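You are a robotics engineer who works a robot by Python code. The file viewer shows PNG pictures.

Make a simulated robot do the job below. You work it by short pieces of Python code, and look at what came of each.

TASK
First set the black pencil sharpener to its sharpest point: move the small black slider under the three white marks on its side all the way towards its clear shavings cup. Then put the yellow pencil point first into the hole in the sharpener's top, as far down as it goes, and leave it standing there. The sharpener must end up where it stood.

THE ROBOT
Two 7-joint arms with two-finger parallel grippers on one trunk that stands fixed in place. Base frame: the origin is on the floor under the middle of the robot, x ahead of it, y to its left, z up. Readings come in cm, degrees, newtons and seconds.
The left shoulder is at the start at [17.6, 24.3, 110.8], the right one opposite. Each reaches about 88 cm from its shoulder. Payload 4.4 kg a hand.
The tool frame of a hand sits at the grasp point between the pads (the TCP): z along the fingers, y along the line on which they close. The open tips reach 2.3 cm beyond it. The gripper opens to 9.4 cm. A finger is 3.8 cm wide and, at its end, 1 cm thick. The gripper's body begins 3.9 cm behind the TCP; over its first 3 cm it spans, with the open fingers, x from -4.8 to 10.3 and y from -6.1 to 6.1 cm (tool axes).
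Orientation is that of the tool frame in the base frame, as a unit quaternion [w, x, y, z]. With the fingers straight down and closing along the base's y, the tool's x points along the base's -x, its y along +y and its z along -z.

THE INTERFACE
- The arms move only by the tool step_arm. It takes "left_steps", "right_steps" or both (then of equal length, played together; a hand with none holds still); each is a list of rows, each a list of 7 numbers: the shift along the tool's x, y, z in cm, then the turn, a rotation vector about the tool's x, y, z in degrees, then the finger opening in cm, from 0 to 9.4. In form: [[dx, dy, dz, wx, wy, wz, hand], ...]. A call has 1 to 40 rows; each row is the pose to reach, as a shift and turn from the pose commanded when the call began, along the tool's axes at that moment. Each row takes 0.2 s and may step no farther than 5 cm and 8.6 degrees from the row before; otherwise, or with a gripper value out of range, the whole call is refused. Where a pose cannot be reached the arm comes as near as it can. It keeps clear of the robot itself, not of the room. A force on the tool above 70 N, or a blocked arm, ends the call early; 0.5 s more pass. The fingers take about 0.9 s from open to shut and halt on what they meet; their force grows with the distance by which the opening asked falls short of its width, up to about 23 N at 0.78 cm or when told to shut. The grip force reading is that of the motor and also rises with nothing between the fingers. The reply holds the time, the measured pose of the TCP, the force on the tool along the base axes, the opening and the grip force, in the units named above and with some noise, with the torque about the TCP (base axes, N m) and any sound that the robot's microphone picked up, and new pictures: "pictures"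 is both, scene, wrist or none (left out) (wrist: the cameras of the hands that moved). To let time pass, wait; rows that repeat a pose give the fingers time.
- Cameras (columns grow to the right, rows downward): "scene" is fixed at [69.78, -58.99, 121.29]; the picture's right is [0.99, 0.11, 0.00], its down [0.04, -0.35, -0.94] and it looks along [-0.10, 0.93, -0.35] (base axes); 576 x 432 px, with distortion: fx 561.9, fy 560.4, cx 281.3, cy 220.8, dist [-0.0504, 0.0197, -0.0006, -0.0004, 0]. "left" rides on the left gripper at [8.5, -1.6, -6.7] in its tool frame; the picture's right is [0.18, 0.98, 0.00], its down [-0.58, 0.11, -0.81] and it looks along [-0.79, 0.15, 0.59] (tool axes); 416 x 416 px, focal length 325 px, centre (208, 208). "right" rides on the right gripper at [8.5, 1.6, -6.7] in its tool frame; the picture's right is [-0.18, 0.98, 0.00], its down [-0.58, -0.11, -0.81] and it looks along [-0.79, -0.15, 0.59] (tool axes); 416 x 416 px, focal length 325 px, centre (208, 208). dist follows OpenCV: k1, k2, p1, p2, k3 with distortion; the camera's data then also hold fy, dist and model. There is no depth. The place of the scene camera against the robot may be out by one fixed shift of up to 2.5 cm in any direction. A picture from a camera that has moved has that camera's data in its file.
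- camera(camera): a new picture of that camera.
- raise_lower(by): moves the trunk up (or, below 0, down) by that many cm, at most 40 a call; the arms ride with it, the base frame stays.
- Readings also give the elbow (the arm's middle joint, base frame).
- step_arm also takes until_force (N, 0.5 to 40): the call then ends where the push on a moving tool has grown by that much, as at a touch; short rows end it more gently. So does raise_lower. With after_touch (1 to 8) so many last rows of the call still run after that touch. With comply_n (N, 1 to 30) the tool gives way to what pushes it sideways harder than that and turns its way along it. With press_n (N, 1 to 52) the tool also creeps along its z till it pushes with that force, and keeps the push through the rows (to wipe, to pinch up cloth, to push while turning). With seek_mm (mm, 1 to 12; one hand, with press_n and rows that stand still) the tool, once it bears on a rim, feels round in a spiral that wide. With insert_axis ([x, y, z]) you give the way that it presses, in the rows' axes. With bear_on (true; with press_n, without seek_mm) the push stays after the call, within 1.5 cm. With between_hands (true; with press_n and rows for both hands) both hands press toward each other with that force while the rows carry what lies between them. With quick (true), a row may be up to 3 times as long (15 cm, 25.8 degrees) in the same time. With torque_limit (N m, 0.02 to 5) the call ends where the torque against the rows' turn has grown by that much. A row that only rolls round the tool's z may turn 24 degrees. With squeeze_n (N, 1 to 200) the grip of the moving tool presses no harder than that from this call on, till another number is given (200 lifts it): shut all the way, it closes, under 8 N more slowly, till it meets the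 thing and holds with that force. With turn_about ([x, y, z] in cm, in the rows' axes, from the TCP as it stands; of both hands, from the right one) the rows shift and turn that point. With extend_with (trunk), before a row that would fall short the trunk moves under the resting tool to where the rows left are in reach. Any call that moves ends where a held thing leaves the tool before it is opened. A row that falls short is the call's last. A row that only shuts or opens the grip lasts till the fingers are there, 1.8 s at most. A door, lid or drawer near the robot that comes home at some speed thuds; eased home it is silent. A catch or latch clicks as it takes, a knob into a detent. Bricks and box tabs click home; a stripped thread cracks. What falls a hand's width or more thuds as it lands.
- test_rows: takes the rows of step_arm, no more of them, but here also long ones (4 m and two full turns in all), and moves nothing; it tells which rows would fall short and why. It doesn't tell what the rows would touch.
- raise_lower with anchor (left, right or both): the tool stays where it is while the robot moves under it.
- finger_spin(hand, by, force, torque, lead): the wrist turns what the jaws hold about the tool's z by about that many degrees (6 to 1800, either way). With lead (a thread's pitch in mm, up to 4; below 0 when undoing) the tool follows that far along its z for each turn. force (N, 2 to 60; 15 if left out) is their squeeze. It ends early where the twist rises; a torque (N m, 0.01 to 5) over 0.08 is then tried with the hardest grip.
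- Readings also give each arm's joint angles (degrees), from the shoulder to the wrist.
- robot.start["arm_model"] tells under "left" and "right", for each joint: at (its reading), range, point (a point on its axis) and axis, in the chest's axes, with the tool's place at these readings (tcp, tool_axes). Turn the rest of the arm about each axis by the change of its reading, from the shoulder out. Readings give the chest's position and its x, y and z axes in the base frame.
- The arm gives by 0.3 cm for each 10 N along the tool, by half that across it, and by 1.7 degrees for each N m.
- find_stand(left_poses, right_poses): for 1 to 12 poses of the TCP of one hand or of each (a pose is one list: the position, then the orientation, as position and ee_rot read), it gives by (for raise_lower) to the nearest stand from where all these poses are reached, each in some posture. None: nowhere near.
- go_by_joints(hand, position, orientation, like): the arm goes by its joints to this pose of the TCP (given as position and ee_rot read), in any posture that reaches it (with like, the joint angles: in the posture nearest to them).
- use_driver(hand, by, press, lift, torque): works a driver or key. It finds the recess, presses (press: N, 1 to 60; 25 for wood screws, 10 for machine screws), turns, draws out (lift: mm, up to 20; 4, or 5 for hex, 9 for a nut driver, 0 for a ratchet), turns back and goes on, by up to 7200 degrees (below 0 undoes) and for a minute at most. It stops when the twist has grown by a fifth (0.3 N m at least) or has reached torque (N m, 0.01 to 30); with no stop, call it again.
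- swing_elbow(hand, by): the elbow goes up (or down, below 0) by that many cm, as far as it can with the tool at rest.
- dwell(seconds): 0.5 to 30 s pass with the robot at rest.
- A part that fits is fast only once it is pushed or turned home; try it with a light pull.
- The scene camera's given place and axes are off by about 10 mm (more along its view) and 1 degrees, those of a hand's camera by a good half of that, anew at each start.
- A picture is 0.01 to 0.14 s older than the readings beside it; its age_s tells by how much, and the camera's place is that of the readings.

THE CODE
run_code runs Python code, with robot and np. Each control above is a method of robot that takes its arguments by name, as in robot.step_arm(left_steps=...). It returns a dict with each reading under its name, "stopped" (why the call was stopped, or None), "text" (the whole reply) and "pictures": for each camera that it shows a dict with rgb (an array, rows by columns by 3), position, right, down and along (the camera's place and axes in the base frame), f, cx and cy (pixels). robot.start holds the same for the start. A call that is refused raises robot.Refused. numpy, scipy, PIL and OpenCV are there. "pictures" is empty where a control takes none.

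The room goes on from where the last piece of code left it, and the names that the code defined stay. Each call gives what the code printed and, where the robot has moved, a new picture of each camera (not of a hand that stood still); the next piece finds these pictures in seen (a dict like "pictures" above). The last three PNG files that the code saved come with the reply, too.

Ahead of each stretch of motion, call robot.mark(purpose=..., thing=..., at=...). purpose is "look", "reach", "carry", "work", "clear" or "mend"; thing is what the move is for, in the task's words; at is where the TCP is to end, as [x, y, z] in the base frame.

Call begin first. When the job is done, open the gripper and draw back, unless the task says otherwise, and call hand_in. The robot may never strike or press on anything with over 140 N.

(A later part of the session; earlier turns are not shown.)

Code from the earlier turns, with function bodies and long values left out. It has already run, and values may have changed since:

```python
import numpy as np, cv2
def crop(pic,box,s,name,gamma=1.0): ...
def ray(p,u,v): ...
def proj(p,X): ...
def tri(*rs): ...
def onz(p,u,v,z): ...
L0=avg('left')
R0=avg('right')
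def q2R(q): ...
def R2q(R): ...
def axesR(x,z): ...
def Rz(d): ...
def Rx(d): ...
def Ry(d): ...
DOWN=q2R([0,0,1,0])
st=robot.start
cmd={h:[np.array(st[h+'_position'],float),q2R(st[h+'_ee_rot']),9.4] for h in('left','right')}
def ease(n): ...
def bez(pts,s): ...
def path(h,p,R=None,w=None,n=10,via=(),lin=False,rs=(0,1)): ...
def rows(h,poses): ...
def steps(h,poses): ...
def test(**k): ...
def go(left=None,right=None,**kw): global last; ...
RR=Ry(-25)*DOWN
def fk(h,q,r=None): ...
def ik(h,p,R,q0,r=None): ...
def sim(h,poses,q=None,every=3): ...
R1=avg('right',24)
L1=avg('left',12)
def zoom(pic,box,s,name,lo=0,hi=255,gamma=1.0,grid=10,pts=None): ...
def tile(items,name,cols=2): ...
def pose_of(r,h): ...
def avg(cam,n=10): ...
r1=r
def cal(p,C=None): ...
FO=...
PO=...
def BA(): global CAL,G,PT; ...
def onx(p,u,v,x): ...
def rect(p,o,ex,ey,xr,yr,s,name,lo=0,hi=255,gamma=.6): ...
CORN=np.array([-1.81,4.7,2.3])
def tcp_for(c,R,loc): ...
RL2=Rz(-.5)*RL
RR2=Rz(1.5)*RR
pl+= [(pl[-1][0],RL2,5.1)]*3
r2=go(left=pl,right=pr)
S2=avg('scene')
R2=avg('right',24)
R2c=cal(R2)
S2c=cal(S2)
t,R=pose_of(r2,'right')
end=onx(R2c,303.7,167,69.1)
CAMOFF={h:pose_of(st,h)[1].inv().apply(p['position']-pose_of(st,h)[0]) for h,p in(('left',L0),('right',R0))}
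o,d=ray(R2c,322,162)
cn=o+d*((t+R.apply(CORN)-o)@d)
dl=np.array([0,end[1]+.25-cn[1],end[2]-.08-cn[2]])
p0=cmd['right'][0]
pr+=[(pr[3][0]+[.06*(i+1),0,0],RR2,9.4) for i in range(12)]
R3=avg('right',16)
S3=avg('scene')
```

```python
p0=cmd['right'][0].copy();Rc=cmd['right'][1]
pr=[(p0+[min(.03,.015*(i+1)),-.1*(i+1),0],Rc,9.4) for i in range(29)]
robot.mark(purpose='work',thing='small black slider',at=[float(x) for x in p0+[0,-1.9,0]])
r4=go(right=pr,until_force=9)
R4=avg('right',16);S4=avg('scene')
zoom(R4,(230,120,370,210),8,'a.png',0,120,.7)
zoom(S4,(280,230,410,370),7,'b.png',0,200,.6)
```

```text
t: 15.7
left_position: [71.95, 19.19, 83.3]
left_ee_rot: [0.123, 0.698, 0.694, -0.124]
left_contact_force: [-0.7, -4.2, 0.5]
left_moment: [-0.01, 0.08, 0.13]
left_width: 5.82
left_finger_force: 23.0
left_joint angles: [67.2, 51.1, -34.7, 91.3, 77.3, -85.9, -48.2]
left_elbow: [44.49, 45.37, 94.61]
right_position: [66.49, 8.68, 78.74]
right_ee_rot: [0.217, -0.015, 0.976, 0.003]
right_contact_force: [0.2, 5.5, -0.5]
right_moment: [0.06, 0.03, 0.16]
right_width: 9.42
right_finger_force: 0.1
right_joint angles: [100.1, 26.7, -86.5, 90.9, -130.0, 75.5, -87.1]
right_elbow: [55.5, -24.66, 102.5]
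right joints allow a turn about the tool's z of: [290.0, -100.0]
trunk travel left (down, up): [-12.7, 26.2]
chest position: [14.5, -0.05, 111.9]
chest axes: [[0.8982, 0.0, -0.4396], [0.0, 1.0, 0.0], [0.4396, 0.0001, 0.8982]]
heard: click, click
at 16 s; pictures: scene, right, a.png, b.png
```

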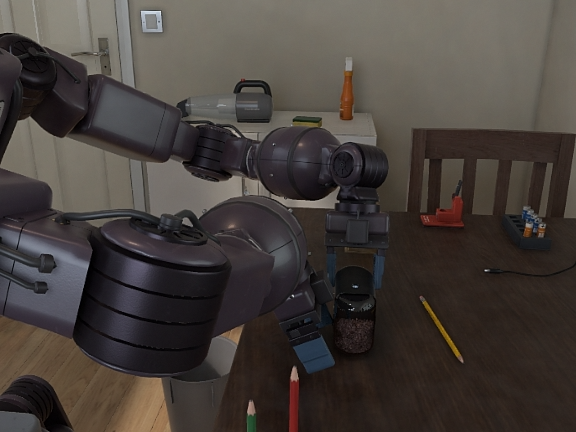

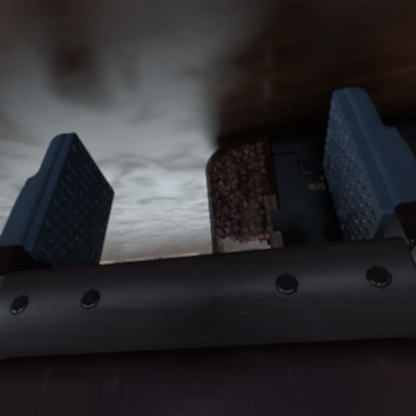

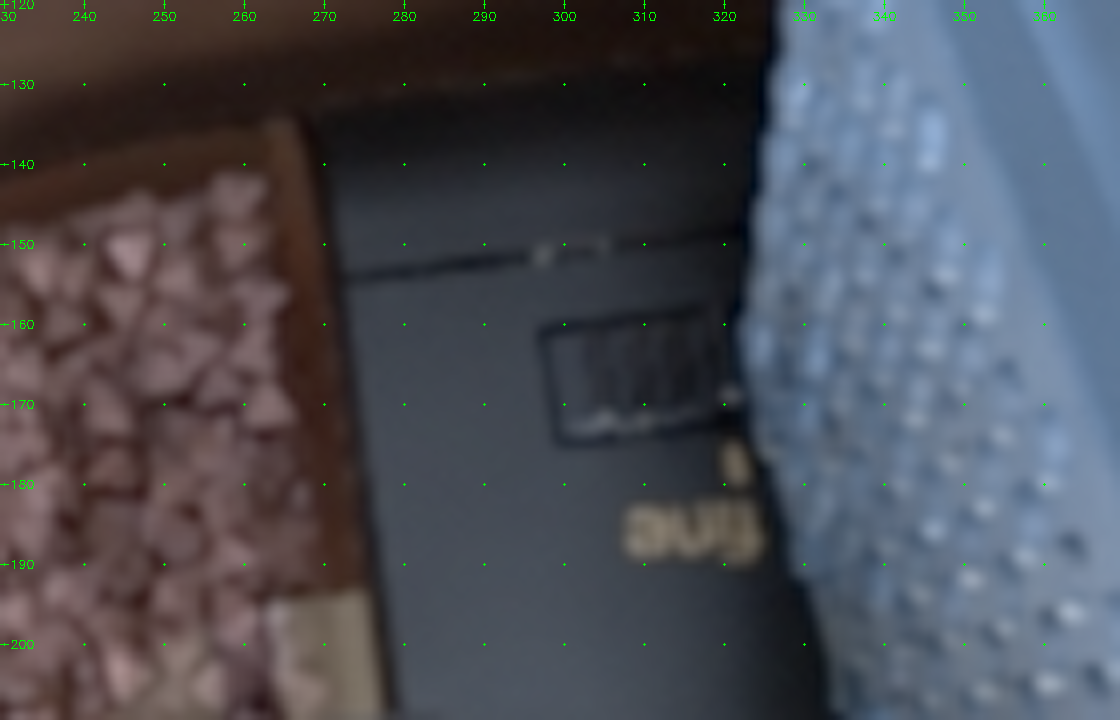

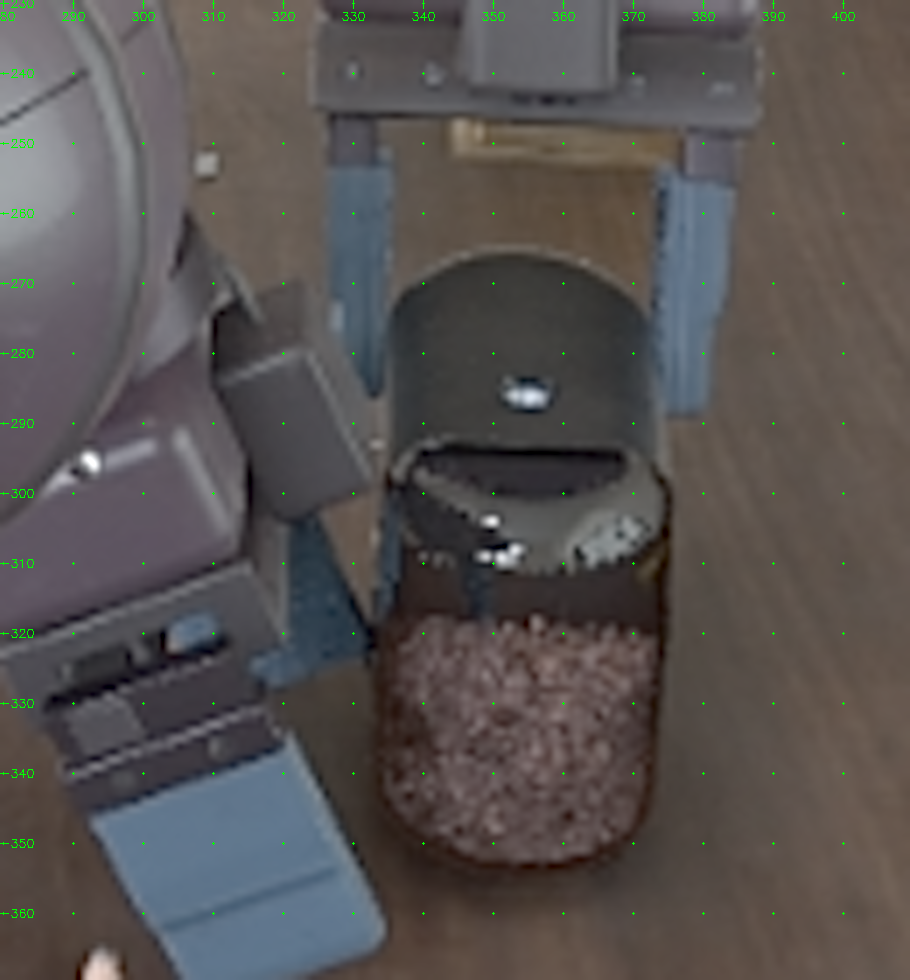

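```python
tip,er=PT['ptip'].copy(),PT['eraser'].copy()
u=(tip-er);u[2]=0;u/=np.linalg.norm(u)
gp=tip-11.5*u;Rg=axesR(-u,[0,0,-1]);print(gp,u)
cmd['left'][0]=pose_of(r4,'left')[0]+[0.03,.07,0]
sav=[x for x in cmd['left']]
pl=path('left',[gp[0],gp[1],80.5],Rg,3.0,n=14,via=[[72,21.5,92],[84,20,93]],rs=(.3,1))
test(left=pl)
for p,R,w in pl: print(p,round(w,1))
q=sim('left',pl)
pl_=pl+[(np.array([gp[0],gp[1],77.2]),Rg,3.0)]
test(left=pl_)
q=sim('left',pl_[-1:],q)
for psi in(0,20,40,60):
    Ri=axesR([0,0,1],[np.cos(np.radians(psi)),-np.sin(np.radians(psi)),0])
    cmd['left']=list(pl_[-1])
    pi=tcp_for(PT['hole']+[0,0,1.5],Ri,[-11.5,0,1.95])
    pc=path('left',pi,Ri,0,n=28,via=[[84,19.5,100],[76,18,103]],rs=(.1,.95))
    print('psi',psi,steps('left',pc));sim('left',pc,q,every=4)
    cmd['left']=list(sav)
```

```text
[85.08 19.34 75.44] [ 0.18 -0.98  0.  ]
left max step (np.float64(2.255311995349114), np.float64(3.458966609023127))
every row is in reach
[71.99 19.36 83.68] 5.1
[72.09 19.6  84.67] 5.1
[72.45 19.9  86.05] 5.1
[73.23 20.19 87.52] 5.1
[74.48 20.38 88.8 ] 5.1
[76.17 20.45 89.64] 4.9
[78.13 20.39 89.85] 4.7
[80.13 20.23 89.34] 4.4
[81.92 20.02 88.13] 4.1
[83.33 19.8  86.39] 3.8
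[84.28 19.6  84.37] 3.5
[84.8  19.46 82.45] 3.2
[85.02 19.37 81.04] 3.1
[85.08 19.34 80.5 ] 3.0
2 [ 69.  52. -34.  92.  79. -88. -48.] 0.0 elbow [45. 46. 96.] wrist [ 72.  25. 101.]
5 [ 76.  51. -34.  84.  80. -92. -50.] 0.0 elbow [48. 44. 98.] wrist [ 76.  26. 105.]
8 [ 84.  45. -40.  68.  73. -93. -52.] 0.0 elbow [ 51.  39. 100.] wrist [ 82.  23. 104.]
11 [ 88.  38. -47.  54.  65. -90. -52.] 0.0 elbow [ 53.  34. 100.] wrist [85. 20. 99.]
13 [ 88.  36. -48.  51.  64. -88. -51.] 0.0 elbow [53. 33. 99.] wrist [85. 19. 97.]
left max step (np.float64(3.299999999999997), np.float64(3.458966609023127))
every row is in reach
0 [ 87.  34. -49.  47.  63. -85. -53.] 0.0 elbow [53. 32. 98.] wrist [85. 19. 93.]
psi 0 (np.float64(2.07168117711887), np.float64(7.95167311304647))
3 [ 87.  37. -48.  53.  63. -89. -51.] 0.0 elbow [53. 33. 99.] wrist [85. 19. 97.]
7 [ 90.  43. -51.  69.  58. -94. -50.] 0.0 elbow [ 53.  37. 102.] wrist [ 81.  17. 104.]
11 [ 94.  51. -57.  89.  47. -97. -53.] 0.0 elbow [ 52.  40. 106.] wrist [ 74.  13. 109.]
15 [ 96.  57. -67. 107.  28. -96. -60.] 0.0 elbow [ 51.  43. 109.] wrist [ 65.  12. 108.]
19 [ 97.  62. -78. 120.   5. -91. -67.] 0.0 elbow [ 50.  45. 109.] wrist [ 58.  12. 103.]
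23 [ 96.  63. -86. 124. -14. -87. -71.] 0.0 elbow [ 49.  46. 109.] wrist [55. 14. 98.]
27 [ 95.  62. -88. 125. -19. -87. -72.] 0.0 elbow [ 49.  46. 108.] wrist [54. 14. 97.]
psi 20 (np.float64(2.0715167818508804), np.float64(8.750426696797476))
3 [ 87.  37. -48.  53.  63. -89. -51.] 0.0 elbow [53. 34. 99.] wrist [85. 19. 97.]
7 [ 89.  44. -50.  71.  58. -92. -51.] 0.0 elbow [ 53.  38. 102.] wrist [ 81.  17. 104.]
11 [ 91.  53. -56.  92.  46. -91. -56.] 0.0 elbow [ 51.  42. 105.] wrist [ 73.  15. 109.]
15 [ 91.  62. -62. 112.  25. -82. -64.] 0.0 elbow [ 49.  46. 108.] wrist [ 64.  15. 108.]
19 [ 87.  68. -69. 122.  -1. -69. -71.] 0.0 elbow [ 46.  50. 108.] wrist [ 58.  18. 103.]
23 [ 83.  71. -74. 124. -22. -58. -73.] 0.0 elbow [ 44.  51. 107.] wrist [56. 20. 98.]
27 [ 82.  70. -75. 125. -28. -57. -73.] 0.0 elbow [ 44.  52. 106.] wrist [55. 20. 97.]
psi 40 (np.float64(2.0711908861123898), np.float64(9.596475047192431))
3 [ 87.  37. -48.  53.  63. -88. -51.] 0.0 elbow [53. 34. 99.] wrist [85. 19. 97.]
7 [ 88.  45. -50.  72.  58. -90. -52.] 0.0 elbow [ 52.  38. 102.] wrist [ 80.  18. 104.]
11 [ 88.  55. -53.  95.  45. -84. -59.] 0.0 elbow [ 50.  44. 105.] wrist [ 72.  17. 109.]
15 [ 85.  65. -57. 113.  24. -67. -70.] 0.0 elbow [ 46.  49. 106.] wrist [ 63.  19. 107.]
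19 [ 77.  72. -58. 120.  -3. -44. -76.] 0.0 elbow [ 42.  53. 105.] wrist [ 59.  23. 102.]
23 [ 67.  72. -53. 119. -27. -25. -76.] 0.0 elbow [ 40.  54. 102.] wrist [58. 25. 98.]
27 [ 63.  70. -50. 119. -33. -21. -76.] 0.0 elbow [ 39.  54. 101.] wrist [58. 26. 97.]
psi 60 (np.float64(2.0707427334598654), np.float64(10.471403736544756))
3 [ 87.  37. -48.  53.  63. -88. -51.] 0.0 elbow [53. 34. 99.] wrist [85. 19. 97.]
7 [ 87.  46. -49.  74.  58. -88. -53.] 0.0 elbow [ 52.  39. 101.] wrist [ 80.  18. 104.]
11 [ 85.  57. -50.  97.  46. -76. -63.] 0.0 elbow [ 49.  45. 104.] wrist [ 71.  19. 108.]
15 [ 78.  68. -50. 113.  28. -50. -77.] 0.0 elbow [ 44.  51. 105.] wrist [ 64.  22. 106.]
19 [ 68.  72. -48. 114.   6. -18. -88.] 0.0 elbow [ 40.  54. 103.] wrist [ 62.  27. 101.]
23 [ 61.  69. -43. 110.  -6.   6. -99.] 0.0 elbow [ 38.  54. 100.] wrist [63. 29. 98.]
27 [  59.   68.  -42.  109.   -8.   11. -102.] 0.0 elbow [38. 54. 99.] wrist [63. 30. 97.]
at 16 s; pictures: scene
```

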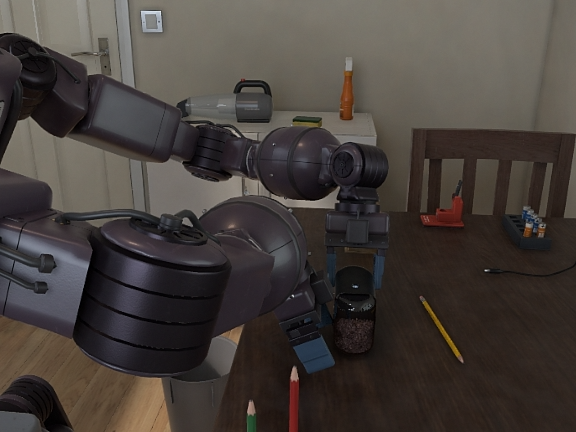

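```python
cmd['left']=list(sav)
p0,Rl0,_=cmd['left']
pre=[(p0,Rl0,5.1)]*2+[(p0,Rl0,7.4)]*2
pm=path('left',[gp[0],gp[1],80.6],Rg,3.0,n=16,via=[[72,21,91],[72,21,94],[86,20,93]],rs=(.3,1))
ws=np.interp(np.arange(16),[0,6,14,15],[7.4,7.4,3.0,3.0])
pl=pre+[(p,R,w) for (p,R,_),w in zip(pm,ws)]
for p,R,w in pl: print(p,round(w,1))
RO=Rz(36)*Ry(-35)*DOWN
pr0=cmd['right'][0]
pr=path('right',[60.5,0.5,88.5],RO,9.4,n=14,via=[pr0+[-5,.3,.5],[60,5,85]],rs=(.2,1))
pr+=[pr[-1]]*6
test(left=pl,right=pr)
sim('right',pr[:14],every=2)
for p,R,w in pr[:14]: print(p,p+R.apply([-1.9,-5.7,2.3]),p+R.apply([-1.9,4.7,2.3]),p+R.apply([-4.8,-1.6,-4.5]))
```

```text
[71.98 19.26 83.3 ] 5.1
[71.98 19.26 83.3 ] 5.1
[71.98 19.26 83.3 ] 7.4
[71.98 19.26 83.3 ] 7.4
[71.98 19.34 83.64] 7.4
[71.99 19.54 84.57] 7.4
[72.03 19.82 85.9 ] 7.4
[72.18 20.1  87.43] 7.4
[72.57 20.35 88.94] 7.4
[73.34 20.52 90.23] 7.4
[74.59 20.58 91.13] 7.4
[76.32 20.54 91.49] 6.8
[78.38 20.41 91.23] 6.3
[80.52 20.22 90.3 ] 5.8
[82.44 20.   88.77] 5.2
[83.88 19.78 86.79] 4.6
[84.74 19.6  84.62] 4.1
[85.08 19.46 82.61] 3.6
[85.11 19.37 81.15] 3.0
[85.08 19.34 80.6 ] 3.0
left max step (np.float64(2.4663605559388144), np.float64(3.0484834189479066))
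right max step (np.float64(1.723084849227741), np.float64(4.778829855819483))
every row is in reach
1 [ 100.   27.  -87.   93. -130.   77.  -86.] 0.0 elbow [ 56. -25. 103.] wrist [59.  8. 94.]
3 [ 100.   28.  -87.   97. -131.   78.  -84.] 0.0 elbow [ 56. -26. 103.] wrist [57.  8. 94.]
5 [ 101.   32.  -87.  104. -133.   77.  -85.] 0.0 elbow [ 56. -28. 104.] wrist [55.  6. 96.]
7 [ 102.   37.  -88.  112. -134.   75.  -90.] 0.0 elbow [ 56. -31. 106.] wrist [53.  3. 98.]
9 [ 104.   44.  -88.  118. -135.   70.  -97.] 0.0 elbow [ 55. -34. 108.] wrist [ 53.  -1. 100.]
11 [ 105.   49.  -88.  122. -136.   64. -103.] 0.0 elbow [ 54. -37. 110.] wrist [ 53.  -4. 101.]
13 [ 105.   51.  -88.  123. -135.   62. -106.] 0.0 elbow [ 54. -38. 111.] wrist [ 53.  -5. 102.]
[66.29  8.6  78.8 ] [69.15  2.98 77.52] [68.85 13.37 77.5 ] [68.79  7.08 84.9 ]
[65.71  8.6  78.9 ] [68.56  2.98 77.63] [68.27 13.37 77.61] [68.21  7.08 85.01]
[64.88  8.53 79.15] [67.74  2.9  77.88] [67.44 13.3  77.86] [67.38  7.01 85.26]
[63.94  8.3  79.63] [66.9   2.74 78.36] [66.41 13.12 78.35] [66.43  6.82 85.74]
[62.99  7.87 80.36] [66.2   2.44 79.1 ] [65.28 12.8  79.13] [65.47  6.47 86.5 ]
[62.14  7.22 81.34] [65.68  1.99 80.11] [64.15 12.27 80.18] [64.6   5.92 87.51]
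[61.44  6.35 82.51] [65.37  1.39 81.32] [63.12 11.54 81.42] [63.87  5.18 88.72]
[60.93  5.31 83.79] [65.26  0.68 82.65] [62.22 10.63 82.77] [63.31  4.28 90.04]
[60.61  4.19 85.06] [65.31 -0.07 83.98] [61.49  9.61 84.11] [62.92  3.3  91.36]
[60.45  3.08 86.21] [65.49 -0.8  85.22] [60.93  8.55 85.32] [62.69  2.31 92.56]
[60.41  2.06 87.18] [65.72 -1.45 86.26] [60.53  7.56 86.33] [62.57  1.41 93.56]
[60.44  1.24 87.9 ] [65.95 -1.97 87.04] [60.27  6.75 87.08] [62.53  0.67 94.31]
[60.48  0.7  88.35] [66.11 -2.3  87.53] [60.11  6.19 87.55] [62.53  0.18 94.78]
[60.5  0.5 88.5] [66.18 -2.42 87.71] [60.06  5.99 87.71] [62.53 -0.   94.94]
at 16 s; pictures: scene
```

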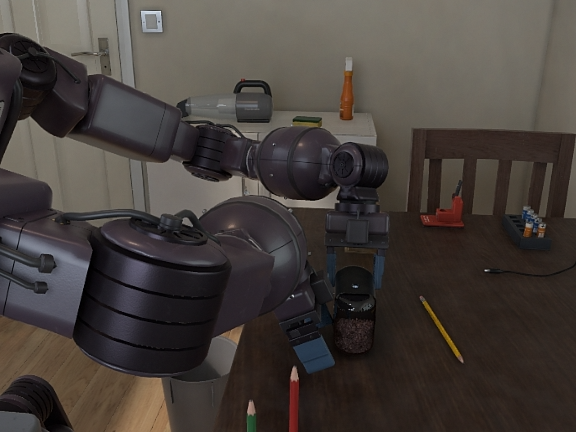

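```python
pl=[(p0,Rl0,5.1)]*2+[(p0,Rl0,7.4)]*4+pl[4:]
pr=path('right',[60.5,0.5,88.5],RO,9.4,n=16,via=[pr0+[-5,.3,.5],[60,5,85]],rs=(.2,1))
pr+=[pr[-1]]*(len(pl)-len(pr))
robot.mark(purpose='reach',thing='yellow pencil',at=[float(gp[0]),float(gp[1]),80.6])
r5=go(left=pl,right=pr)
S5=avg('scene');L5=avg('left');R5=avg('right',20)
L5c,R5c,S5c=cal(L5),cal(R5),cal(S5)
line=[er+(tip-er)*k for k in np.linspace(0,1,12)]
zoom(L5,(80,0,340,290),3,'a.png',0,255,.7,grid=20,pts=proj(L5c,line))
zoom(R5,(190,50,350,170),7,'b.png',0,160,.6,pts=proj(R5c,[PT['hole']]))
zoom(S5,(320,230,480,380),6,'c.png',0,255,.6,pts=proj(S5c,line))
```

```text
t: 20.6
left_position: [85.05, 19.59, 80.63]
left_ee_rot: [0.002, 0.639, 0.769, -0.002]
left_contact_force: [0.0, 0.1, 0.1]
left_moment: [0.01, 0.03, -0.02]
left_width: 3.01
left_finger_force: 0.0
left_joint angles: [87.5, 35.8, -46.9, 50.5, 62.8, -88.8, -52.0]
left_elbow: [53.22, 33.28, 99.29]
right_position: [60.59, 0.44, 88.37]
right_ee_rot: [0.287, -0.294, 0.907, 0.093]
right_contact_force: [-0.7, -0.6, -0.1]
right_moment: [0.0, 0.02, 0.0]
right_width: 9.42
right_finger_force: 0.2
right_joint angles: [105.0, 51.0, -88.4, 123.0, -135.9, 61.6, -106.1]
right_elbow: [53.89, -38.55, 110.69]
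left joints allow a turn about the tool's z of: [120.0, -260.0]
right joints allow a turn about the tool's z of: [340.0, -130.0]
trunk travel left (down, up): [-12.7, 26.2]
chest position: [14.5, -0.06, 111.9]
chest axes: [[0.8983, -0.0001, -0.4395], [0.0, 1.0, 0.0], [0.4395, 0.0, 0.8983]]
at 21 s; pictures: scene, right, left, a.png, b.png, c.png
```

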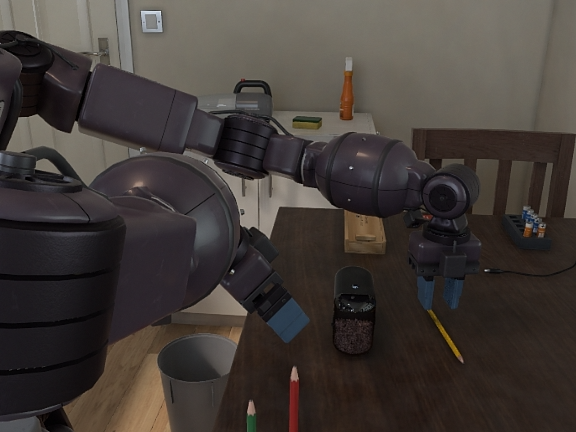

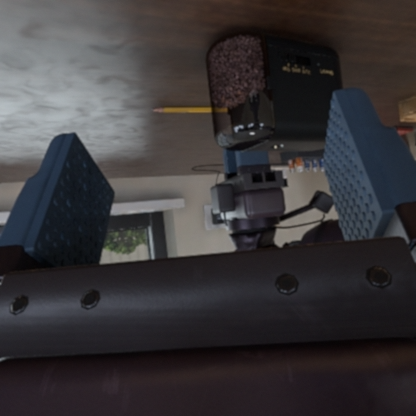

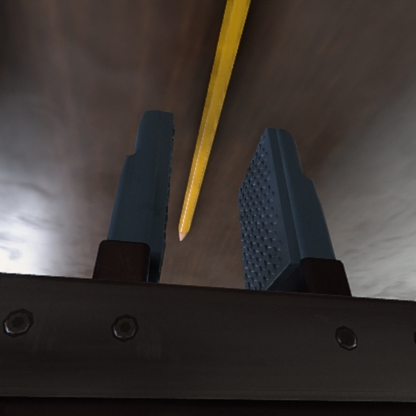

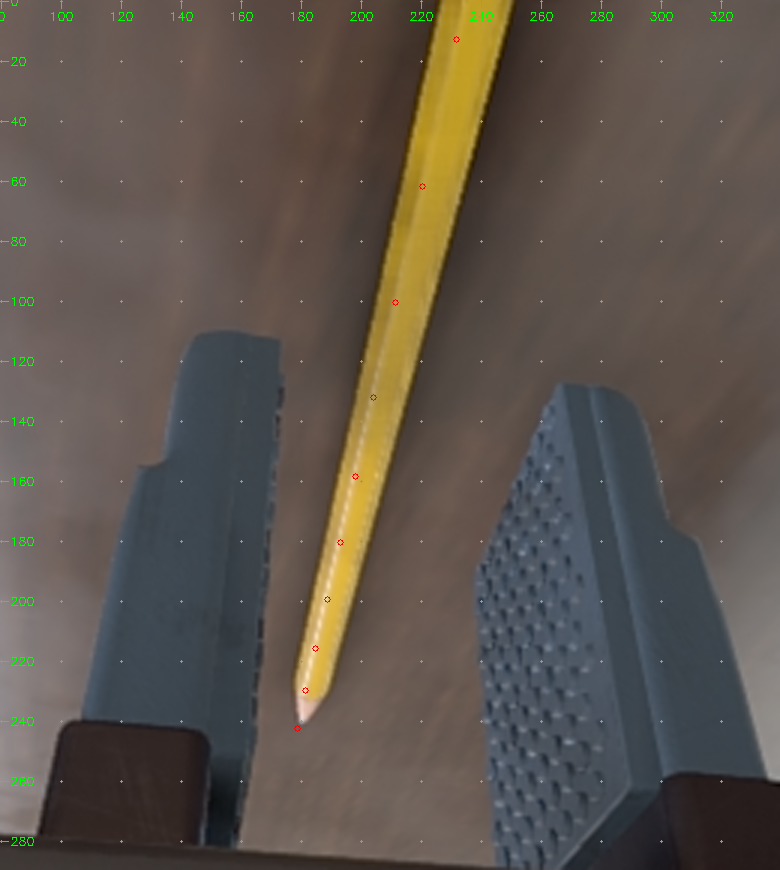

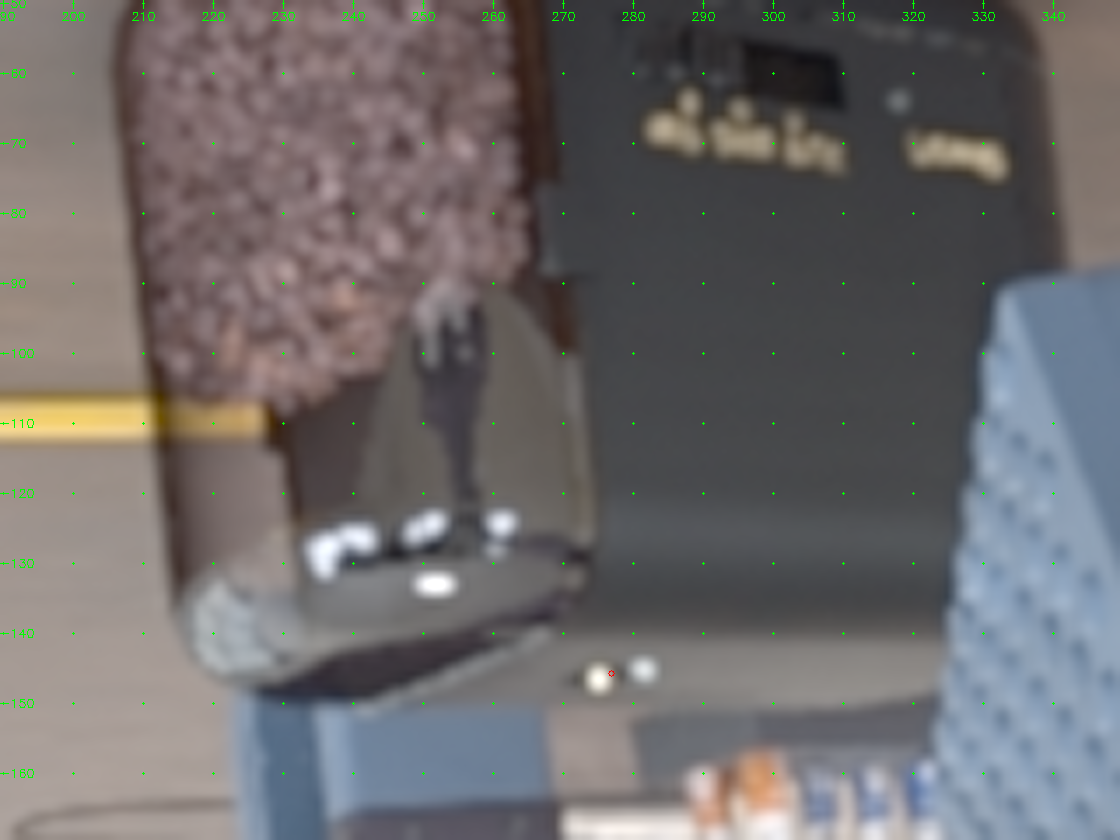

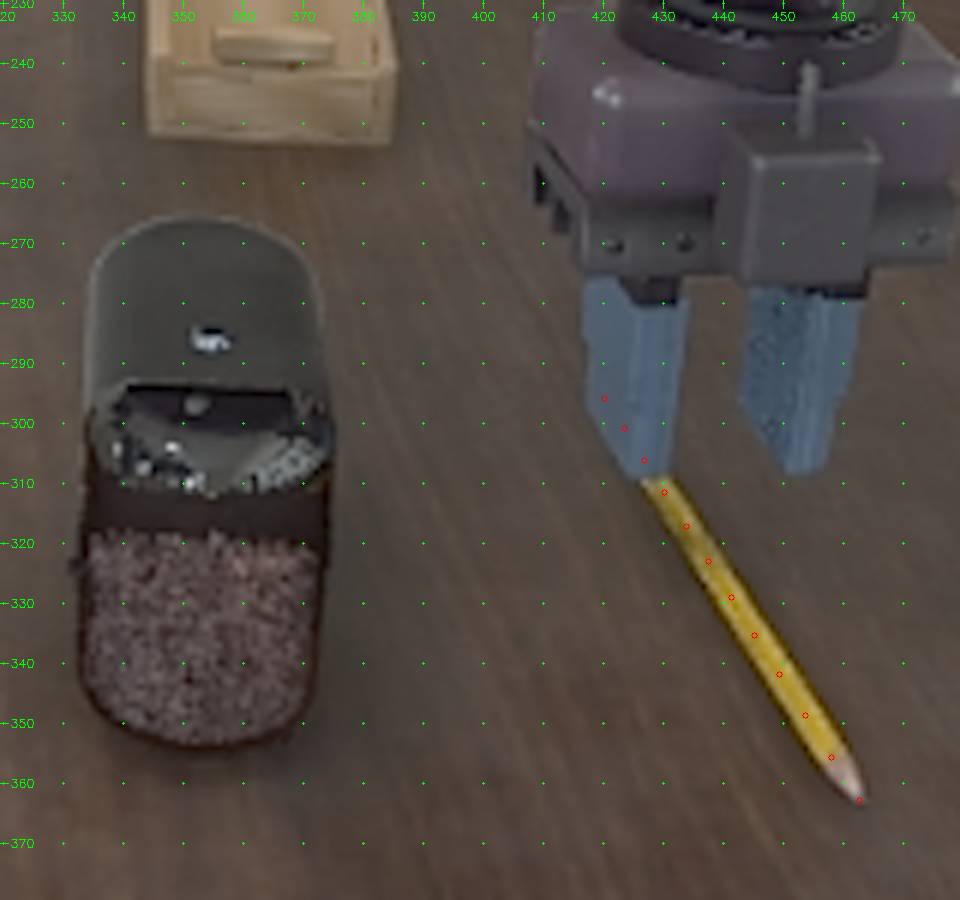

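```python
print(tri(ray(L5c,179.5,242.5),ray(cal(L1),325,126.5),ray(S5c,463,362.8)))
t5=pose_of(r5,'left')[0]
a_=onz(L5c,214.5,100,75.45);n_=np.cross([0,0,1],u);off=n_*((a_-t5)@n_);print('side offset',off)
p0=cmd['left'][0].copy()
zs=[.4,.9,1.4,1.9,2.35,2.7]+list(2.7+.1*np.arange(1,11))
pl=[(p0+off*min(1,(i+1)/4)-[0,0,z],Rg,max(2.0,3-.35*(i+1))) for i,z in enumerate(zs)]
pe=pl[-1][0]+[0,0,.08]
pl+=[(pe,Rg,2.0),(pe,Rg,0.0)]
robot.mark(purpose='reach',thing='yellow pencil',at=[float(t5[0]),float(t5[1]),77.45])
r6=go(left=pl,until_force=2.5,after_touch=2)
S6=avg('scene');L6=avg('left')
zoom(L6,(100,0,320,290),3,'a.png',0,255,.7,grid=20)
zoom(S6,(400,270,490,380),8,'c.png',0,255,.6)
```

```text
(array([87.21,  8.05, 75.44]), [0.04, 0.05, 0.02])
side offset [ 0.11  0.02 -0.  ]
t: 24.9
left_position: [85.19, 19.42, 77.4]
left_ee_rot: [0.002, 0.64, 0.768, -0.002]
left_contact_force: [0.4, -0.9, -0.2]
left_moment: [0.01, 0.01, -0.02]
left_width: 0.61
left_finger_force: 23.1
left_joint angles: [86.4, 33.6, -47.3, 46.3, 61.7, -85.5, -54.0]
left_elbow: [53.16, 31.95, 97.8]
right_position: [60.6, 0.43, 88.36]
right_ee_rot: [0.287, -0.294, 0.907, 0.094]
right_contact_force: [-0.4, -0.5, -0.3]
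right_moment: [-0.02, -0.01, 0.02]
right_width: 9.42
right_finger_force: 0.3
right_joint angles: [105.0, 51.0, -88.4, 123.1, -135.9, 61.6, -106.1]
right_elbow: [53.89, -38.55, 110.69]
left joints allow a turn about the tool's z of: [120.0, -240.0]
a touch in row 15; it went on from row 17
trunk travel left (down, up): [-12.7, 26.2]
chest position: [14.5, -0.06, 111.89]
chest axes: [[0.8982, 0.0, -0.4396], [0.0, 1.0, 0.0], [0.4396, 0.0, 0.8982]]
at 25 s; pictures: scene, left, a.png, c.png
```

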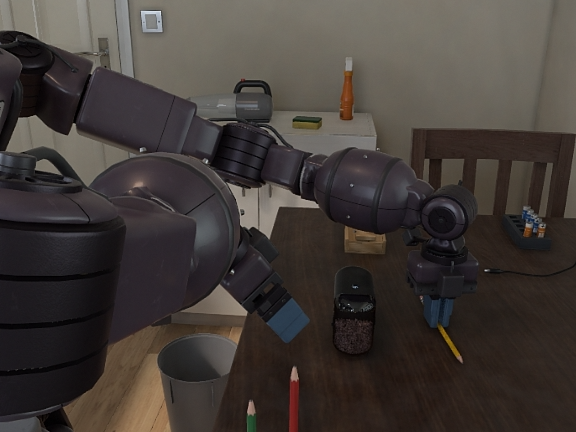

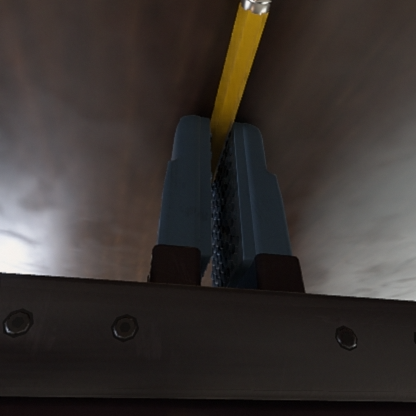

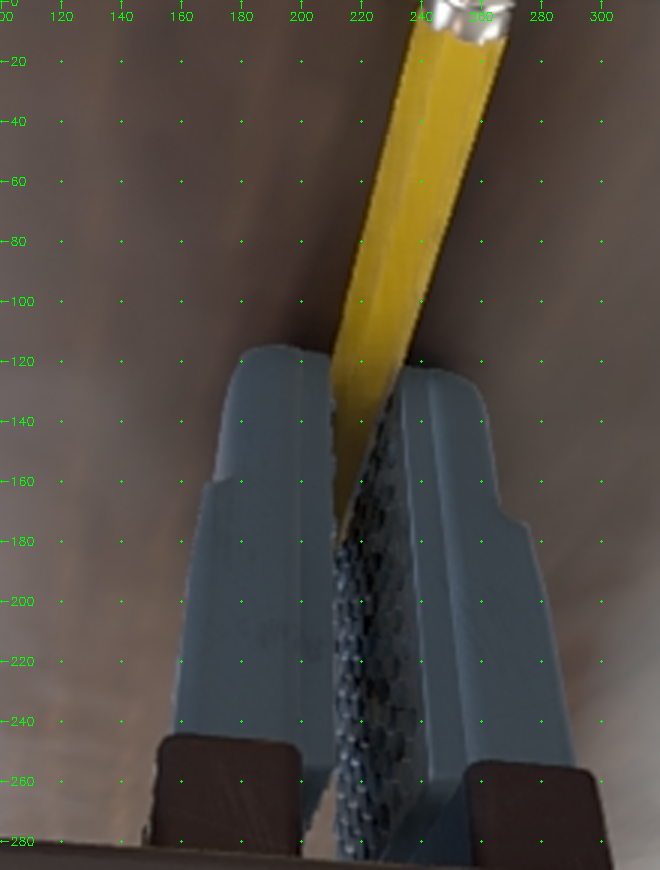

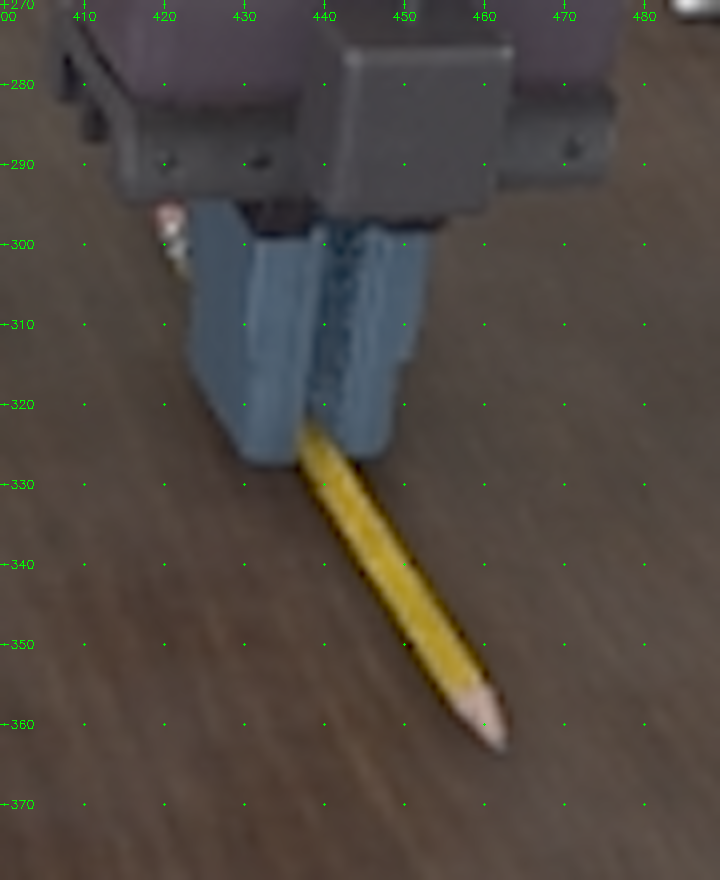

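```python
def tcp_from(p):
    h=p['cam'];R=pose_of(p['r'],h)[1];return p['position']-R.apply(CAMOFF[h]),R
t6,R6=pose_of(r6,'left');print(tcp_from(L6)[0],t6)
cmd['left']=[t6.copy(),R6,0.0]
TIP=np.array([-11.55,0,1.96]);print(R6.inv().apply(tip-t6))
H=tri(ray(S5c,354.5,286),ray(R5c,277.8,145.8));print('hole',H);H=np.array([H[0][0],H[0][1],83.66])
psi=28
Ri=axesR([0,0,1],[np.cos(np.radians(psi)),-np.sin(np.radians(psi)),0])
pi=tcp_for(H+[0,0,1.5],Ri,TIP)
pc=path('left',pi,Ri,0,n=30,via=[[85,19.5,96],[74,17,101]],rs=(.06,.97))
test(left=pc)
for p,R,w in pc[::2]: print(p,'tip',p+R.apply(TIP),'cam',p+R.apply([10,-1.6,-6.7]),'wrist',p+R.apply([0,0,-16]))
sim('left',pc)
```

```text
[85.12 19.56 77.31] [85.19 19.42 77.4 ]
[-11.55  -0.09   2.03]
hole (array([71.82, 13.82, 83.67]), [0.05, 0.05])
left max step (np.float64(1.7062646745083783), np.float64(7.923205939887389))
every row is in reach
[85.19 19.42 77.58] tip [87.27  8.05 75.69] cam [81.81 29.01 84.23] wrist [85.18 19.51 93.58]
[85.15 19.42 78.93] tip [87.14  8.04 76.98] cam [81.8  29.   85.61] wrist [85.   19.41 94.93]
[84.98 19.4  81.31] tip [86.45  8.   79.04] cam [81.82 28.91 88.17] wrist [84.03 18.84 97.27]
[84.54 19.31 84.33] tip [85.15  7.98 81.43] cam [81.68 28.67 91.53] wrist [ 82.13  17.92 100.09]
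[83.73 19.14 87.59] tip [83.29  8.08 83.74] cam [81.2  28.21 95.26] wrist [ 79.28  16.87 102.79]
[82.51 18.85 90.74] tip [81.02  8.41 85.65] cam [80.24 27.48 98.97] wrist [ 75.6   15.96 104.87]
[80.91 18.46 93.48] tip [78.6   9.   86.96] cam [ 78.74  26.49 102.32] wrist [ 71.4   15.46 106.  ]
[79.04 17.96 95.64] tip [76.31  9.84 87.64] cam [ 76.77  25.3  105.04] wrist [ 67.14  15.54 106.06]
[77.05 17.39 97.12] tip [74.42 10.83 87.77] cam [ 74.47  24.   106.97] wrist [ 63.28  16.22 105.18]
[75.13 16.79 97.92] tip [73.06 11.82 87.52] cam [ 72.07  22.73 108.06] wrist [ 60.2   17.38 103.63]
[73.44 16.21 98.15] tip [72.26 12.67 87.04] cam [ 69.79  21.6  108.4 ] wrist [ 58.07  18.78 101.78]
[72.07 15.68 97.94] tip [71.91 13.3  86.48] cam [ 67.84  20.67 108.18] wrist [56.84 20.17 99.95]
[71.07 15.25 97.51] tip [71.86 13.68 85.93] cam [ 66.36  19.98 107.65] wrist [56.29 21.31 98.39]
[70.44 14.93 97.05] tip [71.9  13.84 85.48] cam [ 65.4   19.54 107.09] wrist [56.11 22.05 97.27]
[70.13 14.77 96.75] tip [71.86 13.85 85.2 ] cam [ 64.97  19.33 106.75] wrist [56.   22.28 96.75]
2 [ 87.  35. -47.  49.  62. -87. -53.] 0.0 elbow [53. 33. 98.] wrist [85. 19. 95.]
5 [ 87.  39. -48.  60.  59. -88. -52.] 0.0 elbow [53. 35. 99.] wrist [83. 18. 99.]
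8 [ 87.  45. -51.  75.  53. -89. -54.] 0.0 elbow [ 52.  38. 101.] wrist [ 79.  17. 103.]
11 [ 88.  52. -54.  90.  44. -86. -57.] 0.0 elbow [ 51.  42. 103.] wrist [ 73.  16. 106.]
14 [ 87.  58. -58. 105.  32. -81. -62.] 0.0 elbow [ 49.  45. 105.] wrist [ 67.  16. 106.]
17 [ 86.  64. -62. 116.  16. -73. -67.] 0.0 elbow [ 47.  48. 106.] wrist [ 61.  17. 105.]
20 [ 83.  69. -65. 122.  -1. -63. -72.] 0.0 elbow [ 45.  51. 106.] wrist [ 58.  19. 102.]
23 [ 79.  71. -67. 124. -17. -52. -73.] 0.0 elbow [ 43.  52. 106.] wrist [56. 21. 99.]
26 [ 76.  72. -67. 124. -28. -45. -73.] 0.0 elbow [ 42.  53. 105.] wrist [56. 22. 97.]
29 [ 76.  72. -67. 123. -31. -44. -73.] 0.0 elbow [ 42.  53. 105.] wrist [56. 22. 97.]
at 25 s; pictures: scene
```

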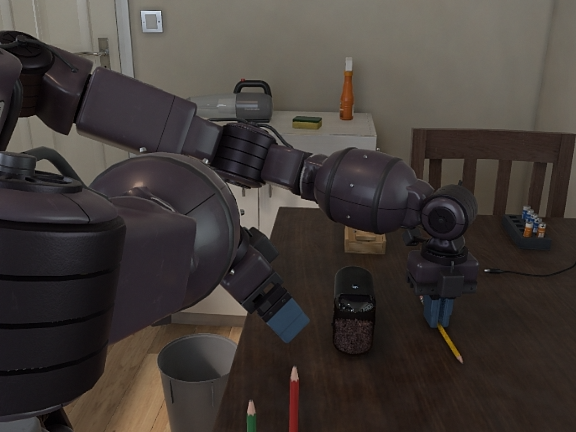

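```python
robot.mark(purpose='carry',thing='yellow pencil',at=[float(x) for x in pi])
r7=go(left=pc)
S7=avg('scene',16);L7=avg('left');R7=avg('right',20)
S7c,R7c=cal(S7),cal(R7)
vl=[H+[0,0,z] for z in(0,1.5,3,5,7,9,11,15,19)]
zoom(S7,(320,150,390,305),7,'a.png',0,255,.6,pts=proj(S7c,vl))
zoom(R7,(240,130,330,255),8,'b.png',0,255,.6,pts=proj(R7c,vl))
```

```text
t: 31.2
left_position: [70.08, 14.69, 96.61]
left_ee_rot: [0.168, 0.688, -0.171, 0.684]
left_contact_force: [1.4, 0.4, -0.3]
left_moment: [0.0, 0.0, 0.0]
left_width: 0.61
left_finger_force: 23.4
left_joint angles: [76.5, 72.1, -68.4, 123.3, -31.0, -44.2, -72.7]
left_elbow: [41.99, 53.13, 104.86]
right_position: [60.58, 0.44, 88.35]
right_ee_rot: [0.287, -0.294, 0.907, 0.094]
right_contact_force: [-0.2, 0.1, -0.3]
right_moment: [-0.02, 0.02, -0.01]
right_width: 9.42
right_finger_force: 0.1
right_joint angles: [104.9, 51.0, -88.5, 123.0, -135.9, 61.5, -106.2]
right_elbow: [53.89, -38.55, 110.69]
left joints allow a turn about the tool's z of: [140.0, -310.0]
trunk travel left (down, up): [-12.7, 26.2]
chest position: [14.45, -0.06, 111.95]
chest axes: [[0.899, 0.0, -0.438], [0.0, 1.0, 0.0], [0.438, 0.0, 0.899]]
at 31 s; pictures: scene, left, a.png, b.png
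```

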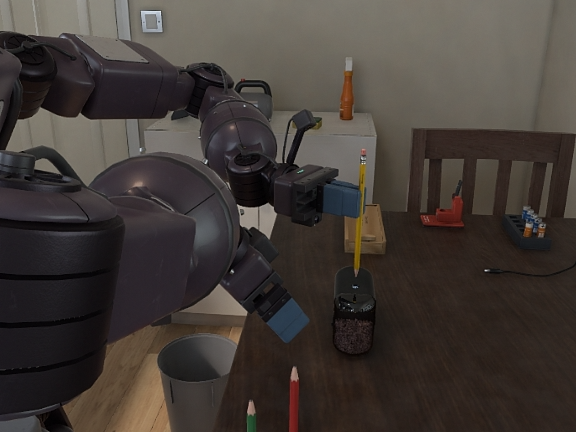

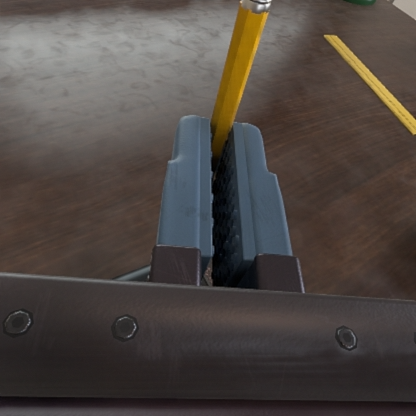

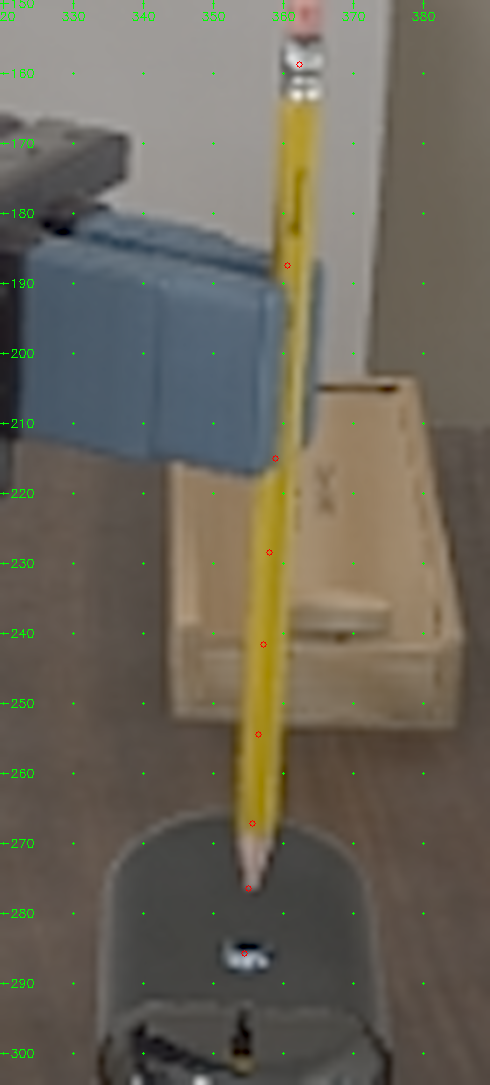

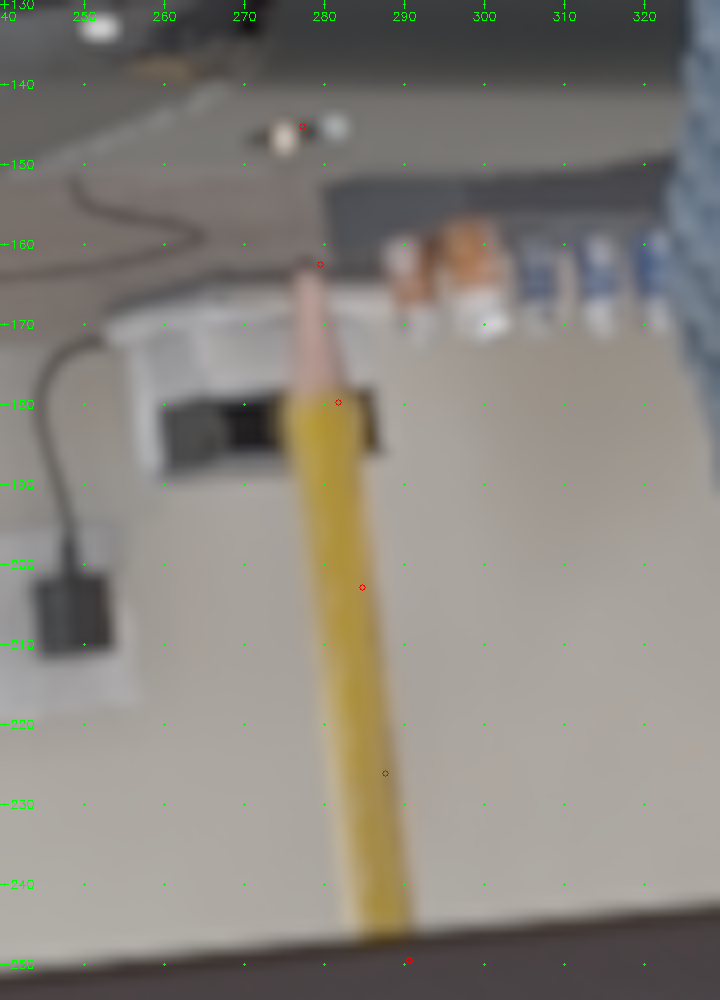

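```python
def axis_px(p,vs,u0,u1):
    a=p['rgb'];out=[]
    for v in vs:
        row=a[v,u0:u1];y=(row[:,0]+row[:,1])/2-row[:,2];y=y/(row.mean(1)+20)
        w=np.clip((y-np.median(y))/(y.max()-np.median(y))*2-.4,0,1);out.append((u0+(w*np.arange(len(w))).sum()/w.sum(),v))
    out=np.array(out);k=np.polyfit(out[:,1],out[:,0],1);return k,np.std(np.polyval(k,out[:,1])-out[:,0])
def plane(p,k,v0,v1):
    o,a=ray(p,np.polyval(k,v0),v0);_,b=ray(p,np.polyval(k,v1),v1);n=np.cross(a,b);n/=np.linalg.norm(n);return n,n@o
def atz(pls,z):
    return np.linalg.solve(np.array([pls[0][0],pls[1][0],[0,0,1]]),[pls[0][1],pls[1][1],z])
kS,e1=axis_px(S7,list(range(166,184))+list(range(222,268)),346,374);kR,e2=axis_px(R7,range(190,244),268,300)
pls=[plane(S7c,kS,170,260),plane(R7c,kR,190,240)]
print(e1,e2,[atz(pls,z) for z in(83.66,85.1,90,96.6)])
print('tip',tri(ray(S7c,355.3,277.3),ray(R7c,277.6,161.3)))
H2=tri(ray(S7c,354.6,285.9),ray(R7c,277.3,146));print('hole',H2)
t7,R7r=tcp_from(L7);print('model tip',t7+R7r.apply(TIP),R7r.apply([1,0,0])*57.3)
tile([(S7,(342,264,368,294),22,dict(gamma=.7,grid=5,hi=160)),(R7,(264,138,290,168),22,dict(gamma=.9,grid=5,lo=20,hi=130))],'a.png')
```

```text
0.20576795996622765 0.04369238873377642 [array([71.87, 13.66, 83.66]), array([71.86, 13.64, 85.1 ]), array([71.86, 13.59, 90.  ]), array([71.86, 13.53, 96.6 ])]
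tip (array([71.87, 13.69, 85.06]), [0.03, 0.03])
hole (array([71.84, 13.8 , 83.68]), [0.04, 0.04])
model tip [71.96 13.9  85.12] [ 0.26 -0.31 57.3 ]
at 31 s; pictures: a.png
```

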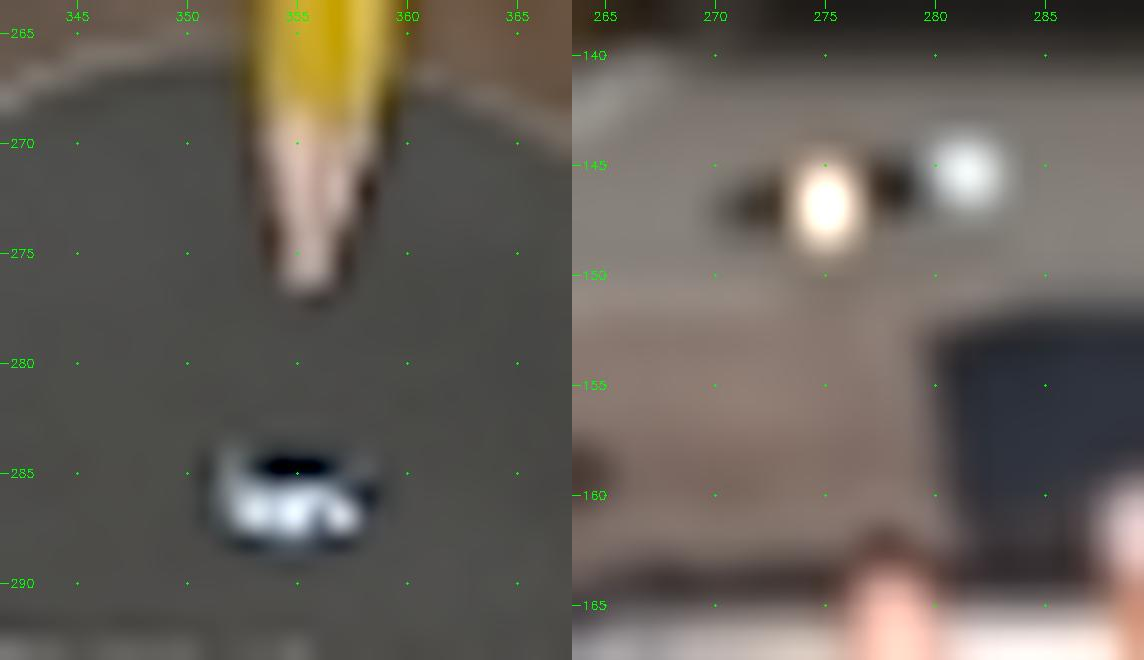

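```python
pA,RA,_=cmd['left'];tipA=pA+RA.apply(TIP)
ds=np.cumsum([.15,.3,.35,.35,.3,.3,.3,.3,.3,.3,.3,.3,.3,.3,.3]+[.2]*24)
pl=[]
for i,d in enumerate(ds):
    k=min(1,(i+1)/4);R_=Rx(-.45*k)*RA
    pl.append((tcp_for(tipA+[0,.13*k,-d],R_,TIP),R_,0.0))
test(left=pl)
robot.mark(purpose='work',thing='yellow pencil into the hole in the sharpener',at=[70.1,14.9,90.5])
r8=go(left=pl,until_force=5)
S8=avg('scene',12);L8=avg('left');R8=avg('right',16)
t8,R8r=tcp_from(L8);print('depth',83.68-(85.06-(t7[2]-t8[2])))
zoom(S8,(300,170,400,360),5,'a.png',0,255,.6)
zoom(R8,(190,40,350,255),5,'b.png',0,255,.6)
```

```text
left max step (np.float64(0.3562595351616134), np.float64(0.11250000000000182))
every row is in reach
t: 35.9
left_position: [70.14, 14.86, 91.71]
left_ee_rot: [0.173, 0.686, -0.168, 0.686]
left_contact_force: [0.0, -0.1, 1.6]
left_moment: [-0.07, -0.03, -0.03]
left_width: 0.61
left_finger_force: 22.9
left_joint angles: [70.4, 68.4, -67.7, 119.1, -40.1, -43.2, -68.7]
left_elbow: [40.99, 52.38, 101.32]
right_position: [60.57, 0.43, 88.35]
right_ee_rot: [0.287, -0.294, 0.907, 0.094]
right_contact_force: [0.0, 0.3, -0.6]
right_moment: [-0.01, 0.02, 0.0]
right_width: 9.42
right_finger_force: 0.1
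right_joint angles: [104.9, 51.0, -88.5, 123.0, -135.9, 61.5, -106.2]
right_elbow: [53.89, -38.55, 110.69]
left joints allow a turn about the tool's z of: [140.0, -330.0]
trunk travel left (down, up): [-12.7, 26.1]
chest position: [14.45, -0.06, 111.94]
chest axes: [[0.8988, 0.0, -0.4383], [0.0, 1.0, 0.0], [0.4383, 0.0, 0.8988]]
stopped in row 21 (left hand): the force on the tool changed by as much as was asked; the commanded pose now lies on the row's line, as far along as the tool got
depth 3.488881100702571
at 36 s; pictures: scene, left, a.png, b.png
```

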